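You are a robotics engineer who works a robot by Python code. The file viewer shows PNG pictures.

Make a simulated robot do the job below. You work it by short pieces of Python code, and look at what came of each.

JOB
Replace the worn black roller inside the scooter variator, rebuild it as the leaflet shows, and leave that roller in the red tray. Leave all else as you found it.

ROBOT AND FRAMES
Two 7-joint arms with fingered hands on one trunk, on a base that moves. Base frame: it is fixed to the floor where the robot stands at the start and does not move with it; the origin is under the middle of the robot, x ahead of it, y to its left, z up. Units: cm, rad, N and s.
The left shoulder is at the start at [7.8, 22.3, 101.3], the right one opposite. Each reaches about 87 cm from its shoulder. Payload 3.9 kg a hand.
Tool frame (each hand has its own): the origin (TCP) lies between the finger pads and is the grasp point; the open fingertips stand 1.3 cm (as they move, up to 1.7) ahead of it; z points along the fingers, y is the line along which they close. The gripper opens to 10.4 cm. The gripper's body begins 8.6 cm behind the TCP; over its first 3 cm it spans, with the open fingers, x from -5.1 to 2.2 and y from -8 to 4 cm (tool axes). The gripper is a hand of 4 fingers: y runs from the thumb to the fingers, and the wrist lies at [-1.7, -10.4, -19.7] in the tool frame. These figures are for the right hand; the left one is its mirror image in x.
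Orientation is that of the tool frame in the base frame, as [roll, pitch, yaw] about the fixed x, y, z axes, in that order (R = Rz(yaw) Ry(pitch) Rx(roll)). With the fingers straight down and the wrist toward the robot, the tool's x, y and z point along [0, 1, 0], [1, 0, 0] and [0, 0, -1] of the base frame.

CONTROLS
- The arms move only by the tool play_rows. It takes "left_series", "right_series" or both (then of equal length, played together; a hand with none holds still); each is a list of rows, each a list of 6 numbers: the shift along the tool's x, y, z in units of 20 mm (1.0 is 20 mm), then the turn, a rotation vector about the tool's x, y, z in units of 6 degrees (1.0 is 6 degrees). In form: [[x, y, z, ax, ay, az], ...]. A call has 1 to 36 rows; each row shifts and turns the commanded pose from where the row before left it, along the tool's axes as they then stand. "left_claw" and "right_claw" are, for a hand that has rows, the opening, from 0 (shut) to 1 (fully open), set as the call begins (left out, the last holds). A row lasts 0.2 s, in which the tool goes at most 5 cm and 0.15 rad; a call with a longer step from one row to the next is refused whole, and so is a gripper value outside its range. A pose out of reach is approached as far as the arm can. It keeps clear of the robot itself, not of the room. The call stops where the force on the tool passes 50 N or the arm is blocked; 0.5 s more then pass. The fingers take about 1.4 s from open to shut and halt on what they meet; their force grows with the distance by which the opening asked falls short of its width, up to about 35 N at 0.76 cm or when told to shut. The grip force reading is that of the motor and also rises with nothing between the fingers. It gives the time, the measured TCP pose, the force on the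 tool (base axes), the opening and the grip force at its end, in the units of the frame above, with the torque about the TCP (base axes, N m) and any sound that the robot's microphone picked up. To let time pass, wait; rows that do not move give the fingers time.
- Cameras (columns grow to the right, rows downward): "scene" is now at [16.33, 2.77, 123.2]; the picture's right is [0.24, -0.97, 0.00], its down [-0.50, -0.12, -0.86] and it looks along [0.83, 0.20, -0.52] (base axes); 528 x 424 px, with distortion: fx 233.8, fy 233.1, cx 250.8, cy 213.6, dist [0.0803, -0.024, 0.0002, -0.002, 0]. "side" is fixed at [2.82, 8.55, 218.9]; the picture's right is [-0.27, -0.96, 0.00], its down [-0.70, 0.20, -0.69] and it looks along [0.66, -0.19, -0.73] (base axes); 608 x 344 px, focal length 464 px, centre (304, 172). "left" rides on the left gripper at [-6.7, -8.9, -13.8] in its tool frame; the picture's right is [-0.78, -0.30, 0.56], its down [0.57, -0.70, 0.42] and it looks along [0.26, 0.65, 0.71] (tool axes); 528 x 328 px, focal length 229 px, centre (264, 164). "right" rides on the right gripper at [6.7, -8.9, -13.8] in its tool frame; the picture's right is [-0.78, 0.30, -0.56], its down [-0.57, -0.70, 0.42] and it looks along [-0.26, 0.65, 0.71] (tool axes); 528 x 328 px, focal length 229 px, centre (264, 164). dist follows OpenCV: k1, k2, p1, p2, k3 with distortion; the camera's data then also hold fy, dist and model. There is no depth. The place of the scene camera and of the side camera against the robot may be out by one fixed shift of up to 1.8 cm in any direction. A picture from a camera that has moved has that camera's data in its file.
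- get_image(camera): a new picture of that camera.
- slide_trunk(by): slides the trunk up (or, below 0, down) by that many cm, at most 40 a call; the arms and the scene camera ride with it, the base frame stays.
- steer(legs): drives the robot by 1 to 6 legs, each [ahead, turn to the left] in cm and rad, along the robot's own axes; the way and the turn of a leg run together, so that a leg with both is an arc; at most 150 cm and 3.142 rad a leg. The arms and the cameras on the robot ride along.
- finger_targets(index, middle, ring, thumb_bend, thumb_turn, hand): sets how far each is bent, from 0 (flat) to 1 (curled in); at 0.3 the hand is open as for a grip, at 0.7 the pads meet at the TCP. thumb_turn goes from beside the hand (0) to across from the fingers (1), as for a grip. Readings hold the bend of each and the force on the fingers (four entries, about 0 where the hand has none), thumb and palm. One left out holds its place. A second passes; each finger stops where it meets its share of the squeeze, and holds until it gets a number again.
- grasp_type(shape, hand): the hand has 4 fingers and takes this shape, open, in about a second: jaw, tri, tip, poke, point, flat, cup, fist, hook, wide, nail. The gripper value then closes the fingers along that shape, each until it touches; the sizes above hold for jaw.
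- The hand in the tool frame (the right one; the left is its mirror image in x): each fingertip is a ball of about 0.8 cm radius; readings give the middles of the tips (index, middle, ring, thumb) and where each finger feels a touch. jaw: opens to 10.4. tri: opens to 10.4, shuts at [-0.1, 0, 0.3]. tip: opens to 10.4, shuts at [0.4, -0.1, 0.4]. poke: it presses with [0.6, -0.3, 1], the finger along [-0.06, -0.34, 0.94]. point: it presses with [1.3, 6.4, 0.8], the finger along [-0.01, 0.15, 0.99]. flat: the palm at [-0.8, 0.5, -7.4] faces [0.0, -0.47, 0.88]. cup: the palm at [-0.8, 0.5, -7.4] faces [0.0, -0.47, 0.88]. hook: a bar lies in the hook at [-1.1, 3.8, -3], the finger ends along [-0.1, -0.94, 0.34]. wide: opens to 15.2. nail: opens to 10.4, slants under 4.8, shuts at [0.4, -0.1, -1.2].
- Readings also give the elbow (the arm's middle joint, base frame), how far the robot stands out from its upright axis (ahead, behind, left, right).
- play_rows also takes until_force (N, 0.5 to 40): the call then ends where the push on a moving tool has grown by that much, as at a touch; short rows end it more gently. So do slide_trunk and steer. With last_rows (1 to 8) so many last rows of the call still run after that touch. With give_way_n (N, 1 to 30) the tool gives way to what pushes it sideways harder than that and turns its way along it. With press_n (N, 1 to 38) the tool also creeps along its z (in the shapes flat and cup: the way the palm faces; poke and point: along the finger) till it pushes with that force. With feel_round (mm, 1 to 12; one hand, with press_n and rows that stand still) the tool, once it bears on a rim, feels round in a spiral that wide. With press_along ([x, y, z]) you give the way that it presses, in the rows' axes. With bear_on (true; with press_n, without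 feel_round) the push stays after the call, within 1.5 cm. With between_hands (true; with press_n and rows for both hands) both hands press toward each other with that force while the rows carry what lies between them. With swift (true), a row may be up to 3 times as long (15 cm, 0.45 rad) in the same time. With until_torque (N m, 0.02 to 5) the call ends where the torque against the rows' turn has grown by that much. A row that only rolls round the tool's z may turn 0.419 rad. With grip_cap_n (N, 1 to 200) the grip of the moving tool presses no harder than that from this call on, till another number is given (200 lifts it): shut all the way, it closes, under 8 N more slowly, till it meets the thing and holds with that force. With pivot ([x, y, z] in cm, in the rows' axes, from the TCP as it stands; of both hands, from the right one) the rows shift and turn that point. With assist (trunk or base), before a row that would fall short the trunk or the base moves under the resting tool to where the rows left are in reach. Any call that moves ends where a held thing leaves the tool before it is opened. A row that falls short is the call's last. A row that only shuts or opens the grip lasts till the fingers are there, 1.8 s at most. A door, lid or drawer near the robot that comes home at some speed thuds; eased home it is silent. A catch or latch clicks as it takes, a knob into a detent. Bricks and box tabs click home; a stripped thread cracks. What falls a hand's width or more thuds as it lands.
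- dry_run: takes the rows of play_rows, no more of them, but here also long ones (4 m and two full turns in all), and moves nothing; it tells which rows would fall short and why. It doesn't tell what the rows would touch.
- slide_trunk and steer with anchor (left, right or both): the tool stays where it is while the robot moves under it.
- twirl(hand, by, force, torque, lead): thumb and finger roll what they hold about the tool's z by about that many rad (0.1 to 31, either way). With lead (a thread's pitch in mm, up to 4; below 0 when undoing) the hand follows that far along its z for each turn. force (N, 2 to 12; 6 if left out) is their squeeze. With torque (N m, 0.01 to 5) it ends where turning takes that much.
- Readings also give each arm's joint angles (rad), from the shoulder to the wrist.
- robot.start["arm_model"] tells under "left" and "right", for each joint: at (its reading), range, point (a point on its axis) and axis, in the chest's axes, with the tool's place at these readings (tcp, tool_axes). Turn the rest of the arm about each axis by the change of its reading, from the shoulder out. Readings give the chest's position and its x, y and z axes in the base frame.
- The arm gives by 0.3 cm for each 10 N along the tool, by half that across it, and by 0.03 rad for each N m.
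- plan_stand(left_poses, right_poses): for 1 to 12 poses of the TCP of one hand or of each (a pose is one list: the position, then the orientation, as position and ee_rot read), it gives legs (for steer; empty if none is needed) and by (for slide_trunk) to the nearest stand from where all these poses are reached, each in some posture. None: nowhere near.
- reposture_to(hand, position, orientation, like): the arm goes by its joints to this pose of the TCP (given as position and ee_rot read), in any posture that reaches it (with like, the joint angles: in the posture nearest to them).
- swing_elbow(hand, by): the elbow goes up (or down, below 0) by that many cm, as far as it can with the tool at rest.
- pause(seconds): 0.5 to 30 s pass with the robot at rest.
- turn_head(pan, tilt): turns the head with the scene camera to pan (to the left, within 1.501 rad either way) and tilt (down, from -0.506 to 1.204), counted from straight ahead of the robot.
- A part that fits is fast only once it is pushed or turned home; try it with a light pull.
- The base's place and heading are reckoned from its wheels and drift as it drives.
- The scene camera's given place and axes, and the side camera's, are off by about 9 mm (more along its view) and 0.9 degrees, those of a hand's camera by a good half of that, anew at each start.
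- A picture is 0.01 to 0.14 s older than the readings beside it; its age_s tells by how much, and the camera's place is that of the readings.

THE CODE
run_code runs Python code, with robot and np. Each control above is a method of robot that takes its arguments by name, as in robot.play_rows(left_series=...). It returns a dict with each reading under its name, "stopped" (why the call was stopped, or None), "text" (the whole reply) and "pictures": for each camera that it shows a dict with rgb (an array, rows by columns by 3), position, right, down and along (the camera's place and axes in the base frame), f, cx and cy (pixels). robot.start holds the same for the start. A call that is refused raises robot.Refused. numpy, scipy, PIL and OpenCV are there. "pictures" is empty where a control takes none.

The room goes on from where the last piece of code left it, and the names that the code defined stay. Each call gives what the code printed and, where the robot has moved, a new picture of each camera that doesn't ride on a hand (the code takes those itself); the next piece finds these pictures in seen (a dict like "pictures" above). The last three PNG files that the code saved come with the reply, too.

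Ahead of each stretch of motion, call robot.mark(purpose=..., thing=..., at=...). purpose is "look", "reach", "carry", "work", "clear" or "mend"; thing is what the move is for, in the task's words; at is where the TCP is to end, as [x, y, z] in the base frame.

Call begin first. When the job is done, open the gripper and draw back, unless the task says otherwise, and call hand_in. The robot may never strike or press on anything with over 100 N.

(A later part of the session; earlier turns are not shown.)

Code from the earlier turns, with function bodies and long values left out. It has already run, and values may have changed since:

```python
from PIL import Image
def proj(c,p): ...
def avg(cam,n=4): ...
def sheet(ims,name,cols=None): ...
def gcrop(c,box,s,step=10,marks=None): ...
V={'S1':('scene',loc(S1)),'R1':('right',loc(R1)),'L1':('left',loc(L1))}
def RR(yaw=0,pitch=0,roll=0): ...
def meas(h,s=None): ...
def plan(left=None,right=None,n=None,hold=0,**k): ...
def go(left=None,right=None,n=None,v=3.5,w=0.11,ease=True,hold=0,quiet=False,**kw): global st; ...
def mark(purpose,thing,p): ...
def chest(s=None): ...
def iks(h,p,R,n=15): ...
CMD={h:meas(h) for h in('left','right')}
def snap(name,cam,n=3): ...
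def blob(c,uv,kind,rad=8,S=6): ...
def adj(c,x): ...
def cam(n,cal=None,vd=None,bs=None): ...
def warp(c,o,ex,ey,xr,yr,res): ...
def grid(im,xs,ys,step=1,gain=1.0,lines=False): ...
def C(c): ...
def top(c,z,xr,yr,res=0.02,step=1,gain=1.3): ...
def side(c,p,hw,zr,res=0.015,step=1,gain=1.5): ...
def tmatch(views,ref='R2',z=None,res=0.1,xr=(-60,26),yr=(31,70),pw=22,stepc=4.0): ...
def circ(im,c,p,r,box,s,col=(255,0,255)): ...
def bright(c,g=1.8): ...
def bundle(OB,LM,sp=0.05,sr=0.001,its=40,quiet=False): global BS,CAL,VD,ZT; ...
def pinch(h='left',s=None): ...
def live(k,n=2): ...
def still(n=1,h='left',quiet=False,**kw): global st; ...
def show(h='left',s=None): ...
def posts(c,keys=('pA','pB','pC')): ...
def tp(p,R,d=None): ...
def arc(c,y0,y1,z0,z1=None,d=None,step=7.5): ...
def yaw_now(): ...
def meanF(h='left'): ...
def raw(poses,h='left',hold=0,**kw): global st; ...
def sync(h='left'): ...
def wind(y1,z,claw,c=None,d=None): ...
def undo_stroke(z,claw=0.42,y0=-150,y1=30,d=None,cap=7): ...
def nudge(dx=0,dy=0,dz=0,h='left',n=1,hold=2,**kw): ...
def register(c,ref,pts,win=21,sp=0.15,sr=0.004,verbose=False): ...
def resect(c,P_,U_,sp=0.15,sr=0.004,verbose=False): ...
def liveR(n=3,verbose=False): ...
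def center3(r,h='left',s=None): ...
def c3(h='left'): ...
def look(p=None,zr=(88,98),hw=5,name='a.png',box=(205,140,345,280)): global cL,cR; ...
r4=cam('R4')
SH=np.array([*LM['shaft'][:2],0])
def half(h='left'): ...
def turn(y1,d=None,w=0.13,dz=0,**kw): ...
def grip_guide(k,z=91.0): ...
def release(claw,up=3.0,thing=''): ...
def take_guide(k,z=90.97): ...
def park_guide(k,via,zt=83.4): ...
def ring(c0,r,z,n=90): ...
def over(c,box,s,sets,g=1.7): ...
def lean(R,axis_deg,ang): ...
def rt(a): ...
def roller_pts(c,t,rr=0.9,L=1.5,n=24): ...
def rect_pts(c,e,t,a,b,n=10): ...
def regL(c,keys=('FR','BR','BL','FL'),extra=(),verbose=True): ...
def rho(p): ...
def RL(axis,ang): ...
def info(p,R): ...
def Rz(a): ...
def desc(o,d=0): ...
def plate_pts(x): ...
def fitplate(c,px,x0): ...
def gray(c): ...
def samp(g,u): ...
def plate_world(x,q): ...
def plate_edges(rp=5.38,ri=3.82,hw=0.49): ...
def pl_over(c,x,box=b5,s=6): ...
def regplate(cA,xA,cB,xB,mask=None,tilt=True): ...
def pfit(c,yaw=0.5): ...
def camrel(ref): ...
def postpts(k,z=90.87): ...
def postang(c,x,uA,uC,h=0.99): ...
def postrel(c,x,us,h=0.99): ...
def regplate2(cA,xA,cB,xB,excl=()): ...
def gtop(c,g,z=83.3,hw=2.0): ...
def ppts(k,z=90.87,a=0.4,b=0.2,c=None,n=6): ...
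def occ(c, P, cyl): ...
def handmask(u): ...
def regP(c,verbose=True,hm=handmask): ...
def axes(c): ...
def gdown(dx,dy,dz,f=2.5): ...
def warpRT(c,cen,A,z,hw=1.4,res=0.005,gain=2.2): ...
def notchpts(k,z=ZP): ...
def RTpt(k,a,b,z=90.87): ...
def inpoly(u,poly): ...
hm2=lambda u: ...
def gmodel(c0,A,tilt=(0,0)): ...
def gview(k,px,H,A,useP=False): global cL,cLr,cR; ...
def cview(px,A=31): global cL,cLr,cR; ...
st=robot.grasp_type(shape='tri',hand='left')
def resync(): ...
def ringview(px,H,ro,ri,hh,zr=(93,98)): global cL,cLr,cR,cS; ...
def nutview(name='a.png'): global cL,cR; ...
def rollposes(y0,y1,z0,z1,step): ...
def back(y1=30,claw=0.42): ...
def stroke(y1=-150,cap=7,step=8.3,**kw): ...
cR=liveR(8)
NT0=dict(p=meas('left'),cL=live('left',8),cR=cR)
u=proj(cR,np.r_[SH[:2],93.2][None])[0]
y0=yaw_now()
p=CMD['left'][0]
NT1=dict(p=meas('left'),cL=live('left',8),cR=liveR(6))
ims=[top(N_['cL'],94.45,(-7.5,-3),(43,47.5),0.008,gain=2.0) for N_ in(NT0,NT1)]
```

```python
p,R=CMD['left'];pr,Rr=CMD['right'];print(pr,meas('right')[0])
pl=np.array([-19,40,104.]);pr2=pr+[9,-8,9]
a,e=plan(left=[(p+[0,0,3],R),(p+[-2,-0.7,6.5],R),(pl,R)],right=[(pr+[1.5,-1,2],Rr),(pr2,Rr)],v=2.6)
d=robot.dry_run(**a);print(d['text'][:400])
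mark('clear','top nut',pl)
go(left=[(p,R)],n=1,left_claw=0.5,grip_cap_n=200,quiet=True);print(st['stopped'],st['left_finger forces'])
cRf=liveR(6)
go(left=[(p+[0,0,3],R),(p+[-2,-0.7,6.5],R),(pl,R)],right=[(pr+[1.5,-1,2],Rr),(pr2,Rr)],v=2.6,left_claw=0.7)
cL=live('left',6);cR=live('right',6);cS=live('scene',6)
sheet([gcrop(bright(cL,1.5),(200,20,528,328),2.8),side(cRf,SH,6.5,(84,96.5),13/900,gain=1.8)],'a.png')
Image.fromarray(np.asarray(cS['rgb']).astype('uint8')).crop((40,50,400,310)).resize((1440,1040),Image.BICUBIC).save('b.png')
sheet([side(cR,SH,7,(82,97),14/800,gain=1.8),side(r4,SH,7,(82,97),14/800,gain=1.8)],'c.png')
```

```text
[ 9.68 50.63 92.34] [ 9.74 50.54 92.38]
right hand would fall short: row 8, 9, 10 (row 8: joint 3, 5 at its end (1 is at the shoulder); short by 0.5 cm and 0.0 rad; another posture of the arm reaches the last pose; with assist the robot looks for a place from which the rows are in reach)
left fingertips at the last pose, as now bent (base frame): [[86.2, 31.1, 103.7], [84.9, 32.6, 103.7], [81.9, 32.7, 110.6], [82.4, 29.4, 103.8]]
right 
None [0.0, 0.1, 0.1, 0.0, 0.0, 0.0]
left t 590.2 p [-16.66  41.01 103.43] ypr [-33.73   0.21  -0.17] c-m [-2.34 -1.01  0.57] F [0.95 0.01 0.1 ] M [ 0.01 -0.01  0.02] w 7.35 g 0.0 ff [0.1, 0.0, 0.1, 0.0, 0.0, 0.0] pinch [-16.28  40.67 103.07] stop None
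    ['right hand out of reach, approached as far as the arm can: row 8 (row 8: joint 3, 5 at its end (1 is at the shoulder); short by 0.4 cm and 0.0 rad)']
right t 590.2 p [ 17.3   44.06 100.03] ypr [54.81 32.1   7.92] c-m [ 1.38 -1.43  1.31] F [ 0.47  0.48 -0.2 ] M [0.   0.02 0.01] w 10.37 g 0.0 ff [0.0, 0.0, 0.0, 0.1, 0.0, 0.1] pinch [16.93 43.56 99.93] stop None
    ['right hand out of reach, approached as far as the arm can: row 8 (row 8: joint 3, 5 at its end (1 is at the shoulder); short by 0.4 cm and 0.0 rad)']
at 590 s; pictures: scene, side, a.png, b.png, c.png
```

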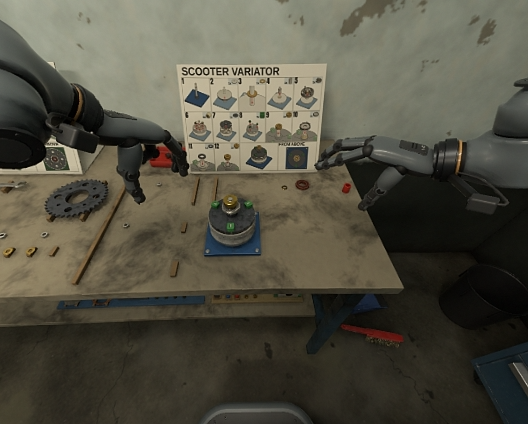

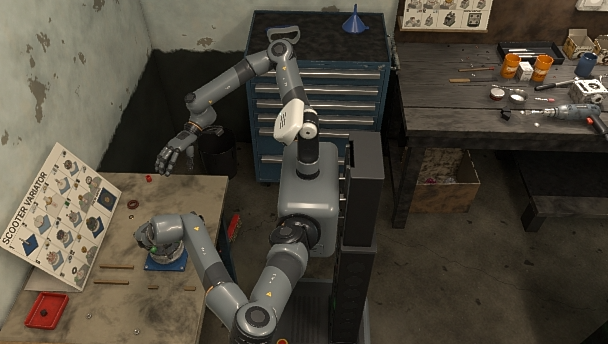

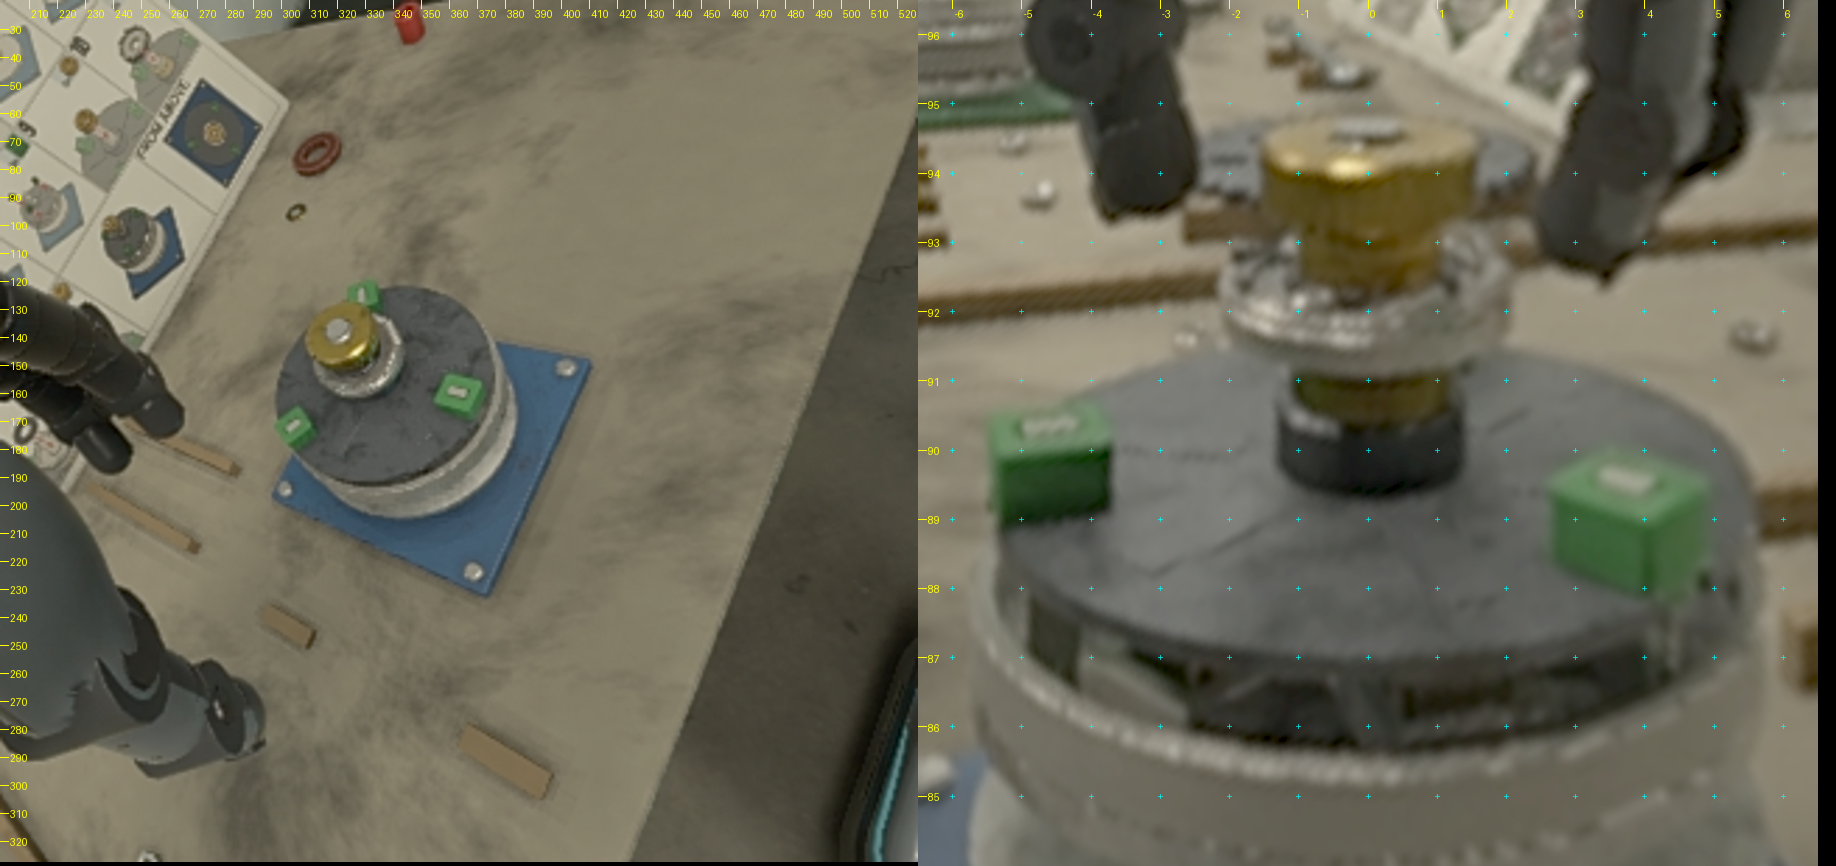

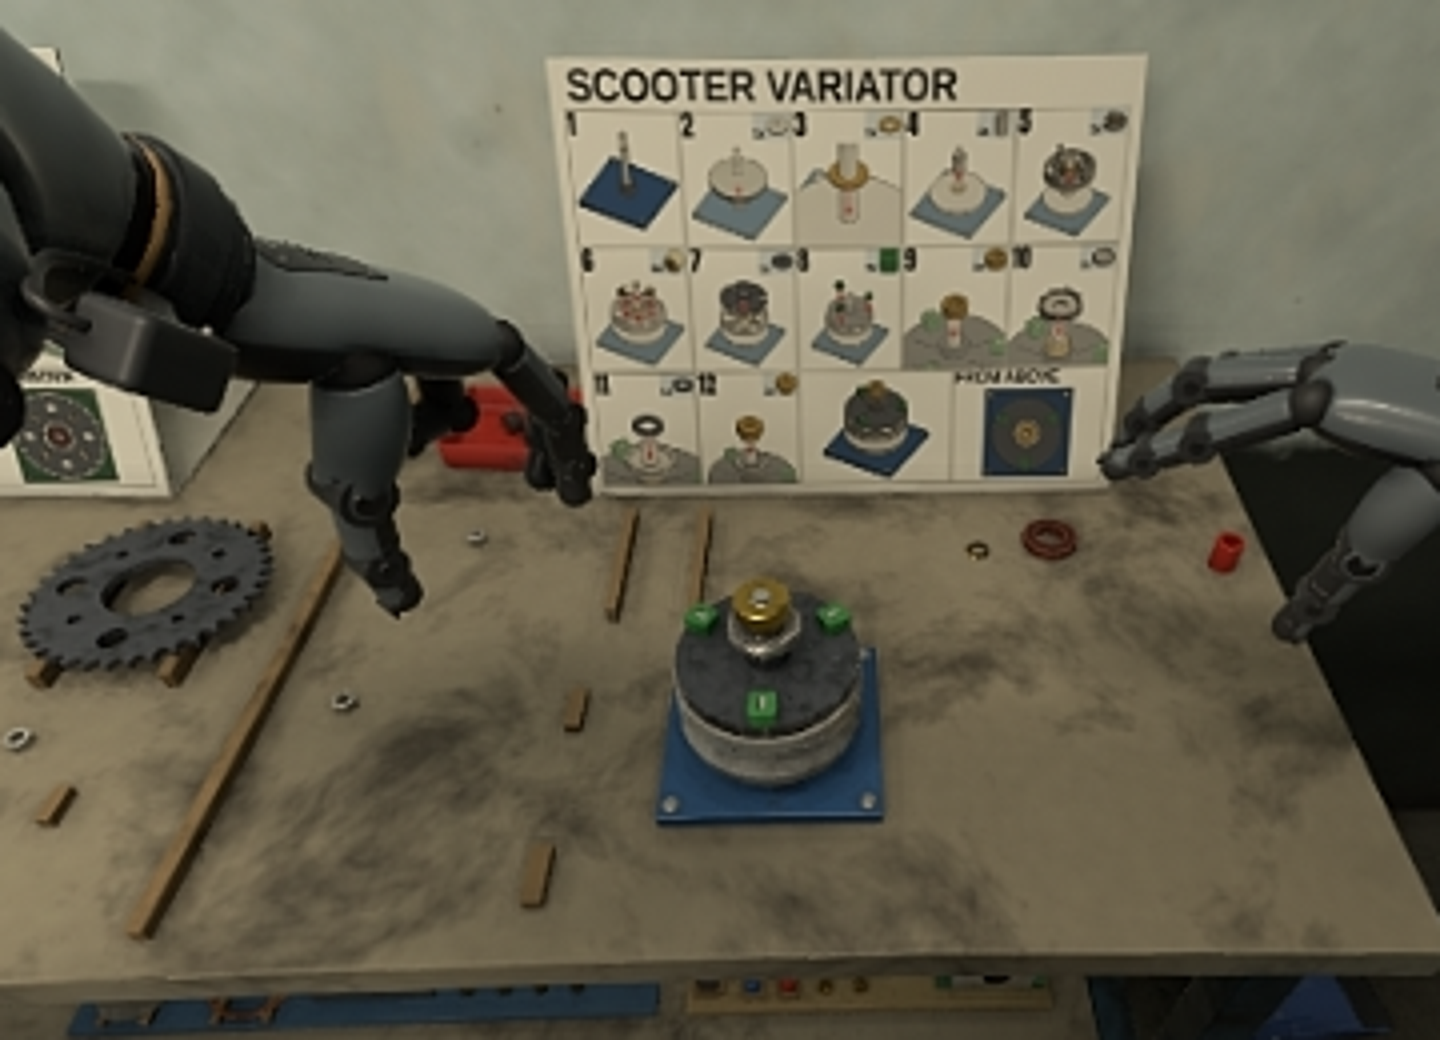

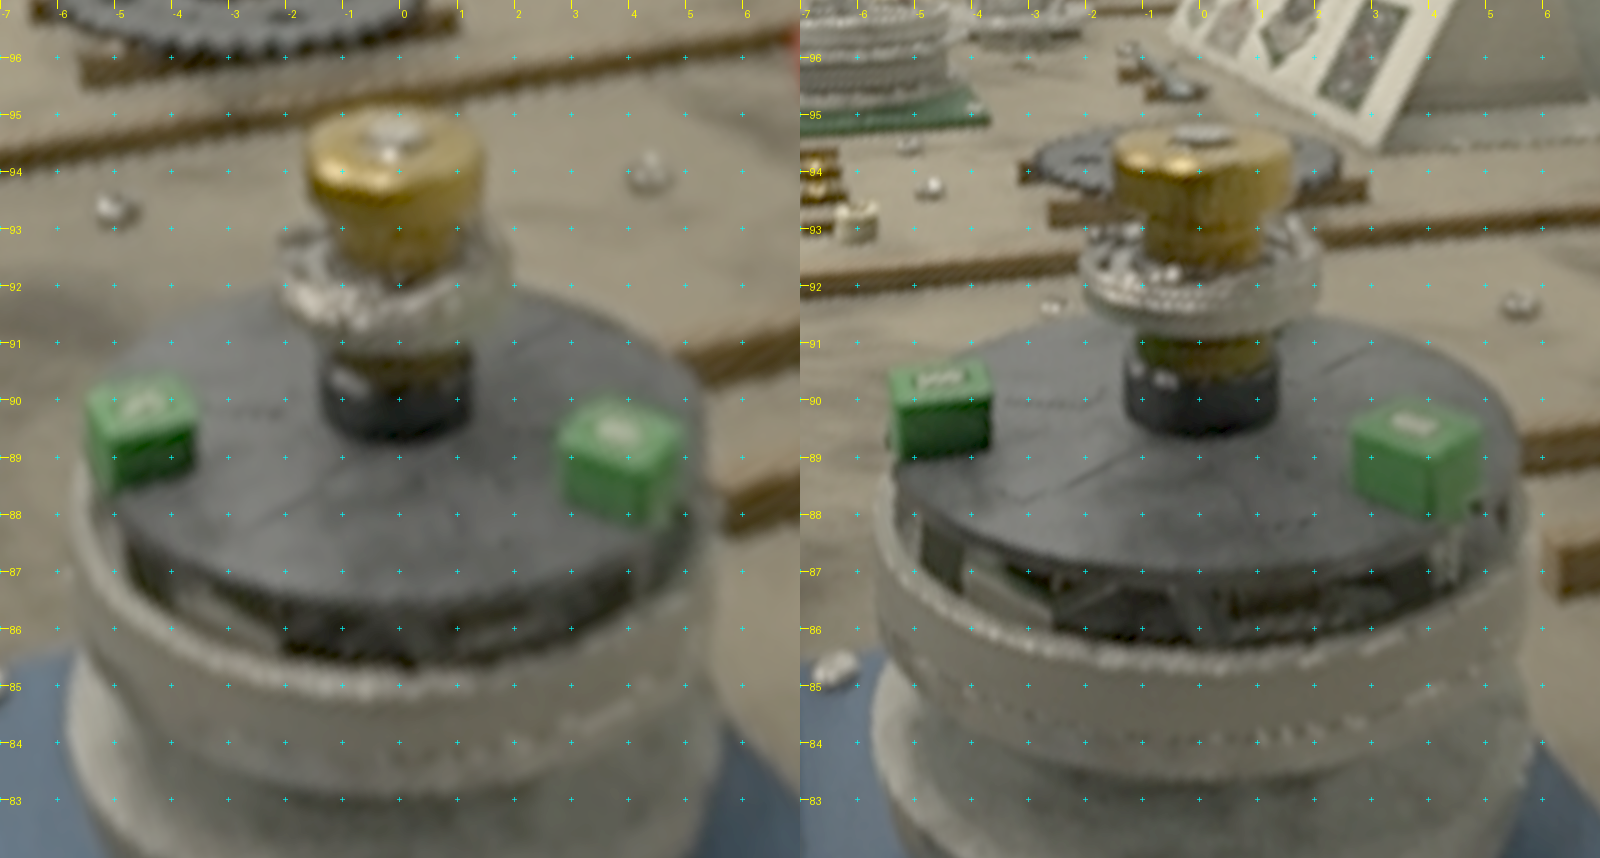

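```python
a0=top(cam('S2'),82.2,(-70,25),(28,85),0.1,step=10,gain=1.4);a1=top(cS,82.2,(-70,25),(28,85),0.1,step=10,gain=1.4)
sheet([a0,a1],'a.png')
sd=avg('side',4);s0=robot.start['pictures']['side']
Image.fromarray(np.asarray(sd['rgb']).astype('uint8')).crop((0,170,240,344)).resize((1200,870),Image.BICUBIC).save('b.png')
Image.fromarray(np.asarray(s0['rgb']).astype('uint8')).crop((0,170,240,344)).resize((1200,870),Image.BICUBIC).save('c.png')
```

```text
at 590 s; pictures: a.png, b.png, c.png
```

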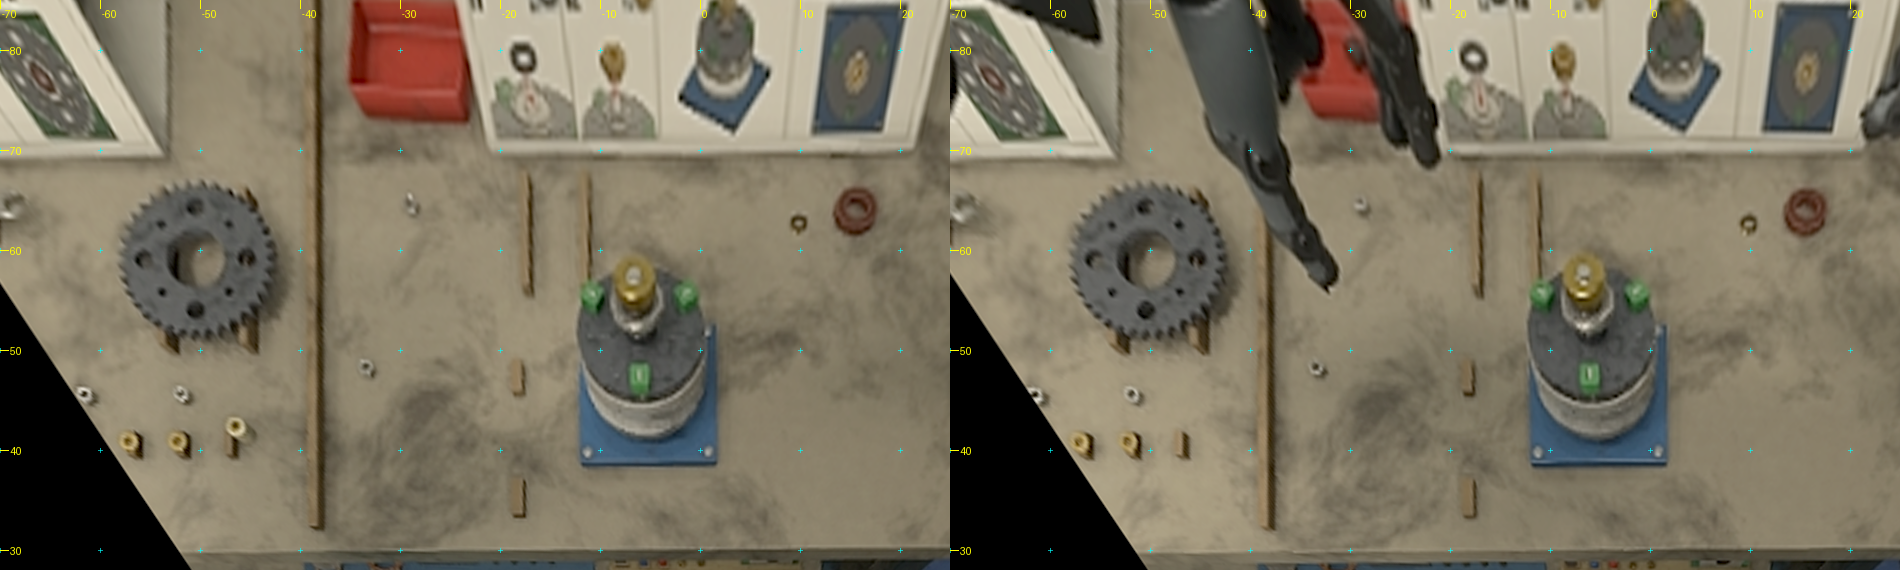

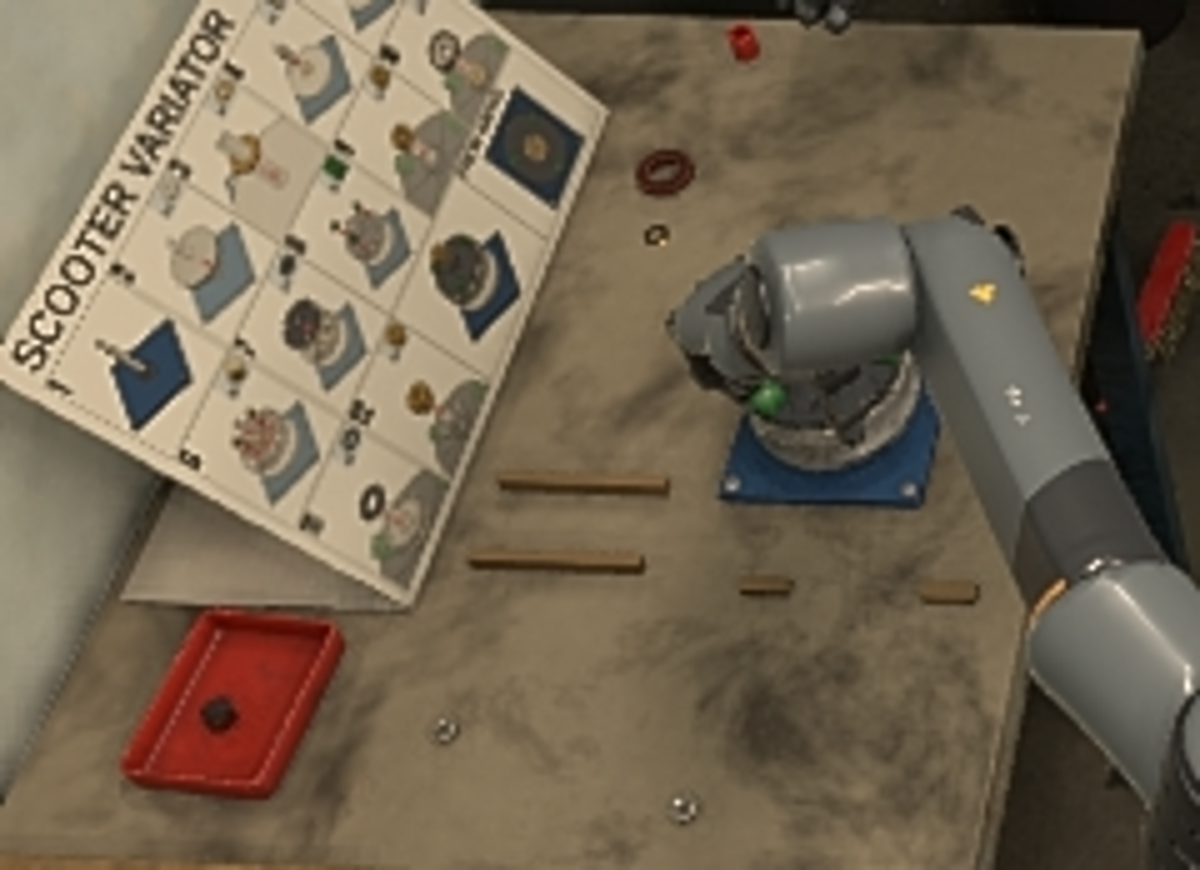

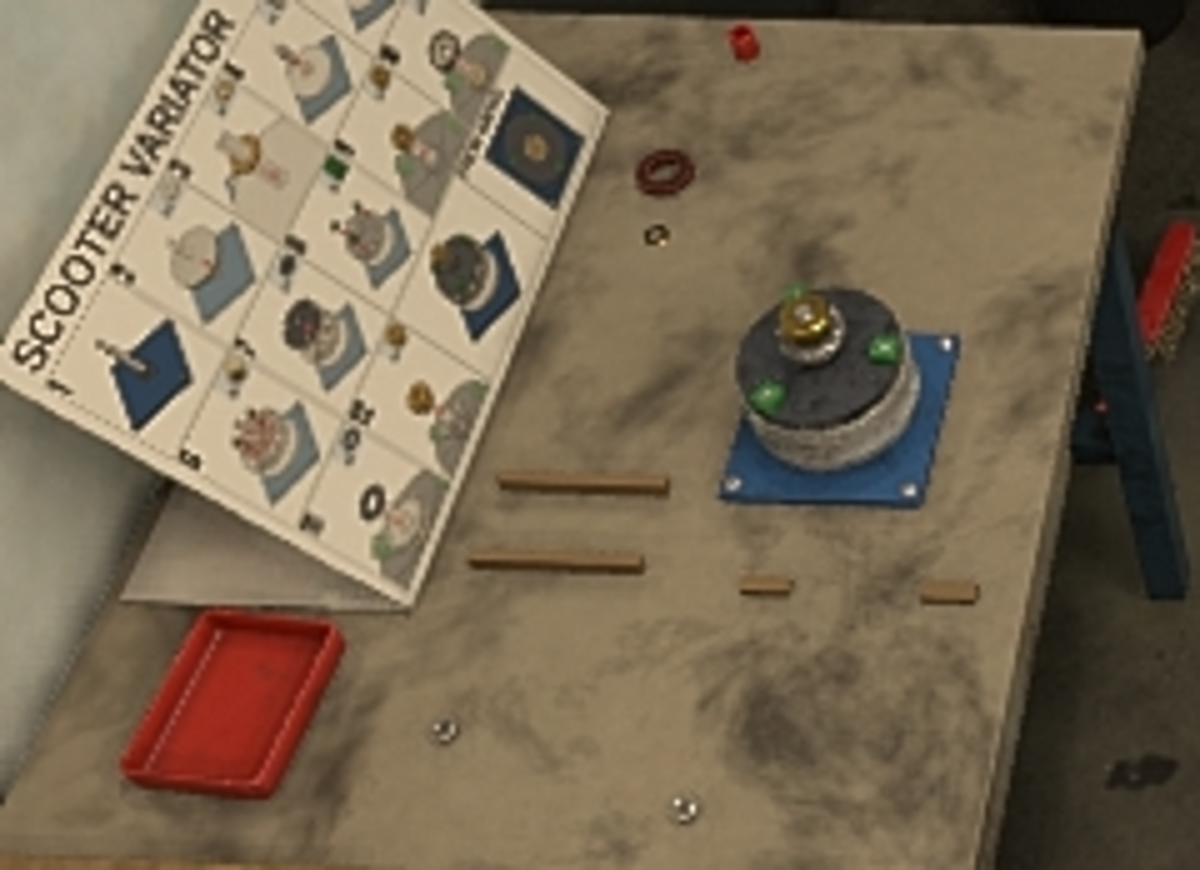

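Request:
hand_in()

```text
Handed in.
```

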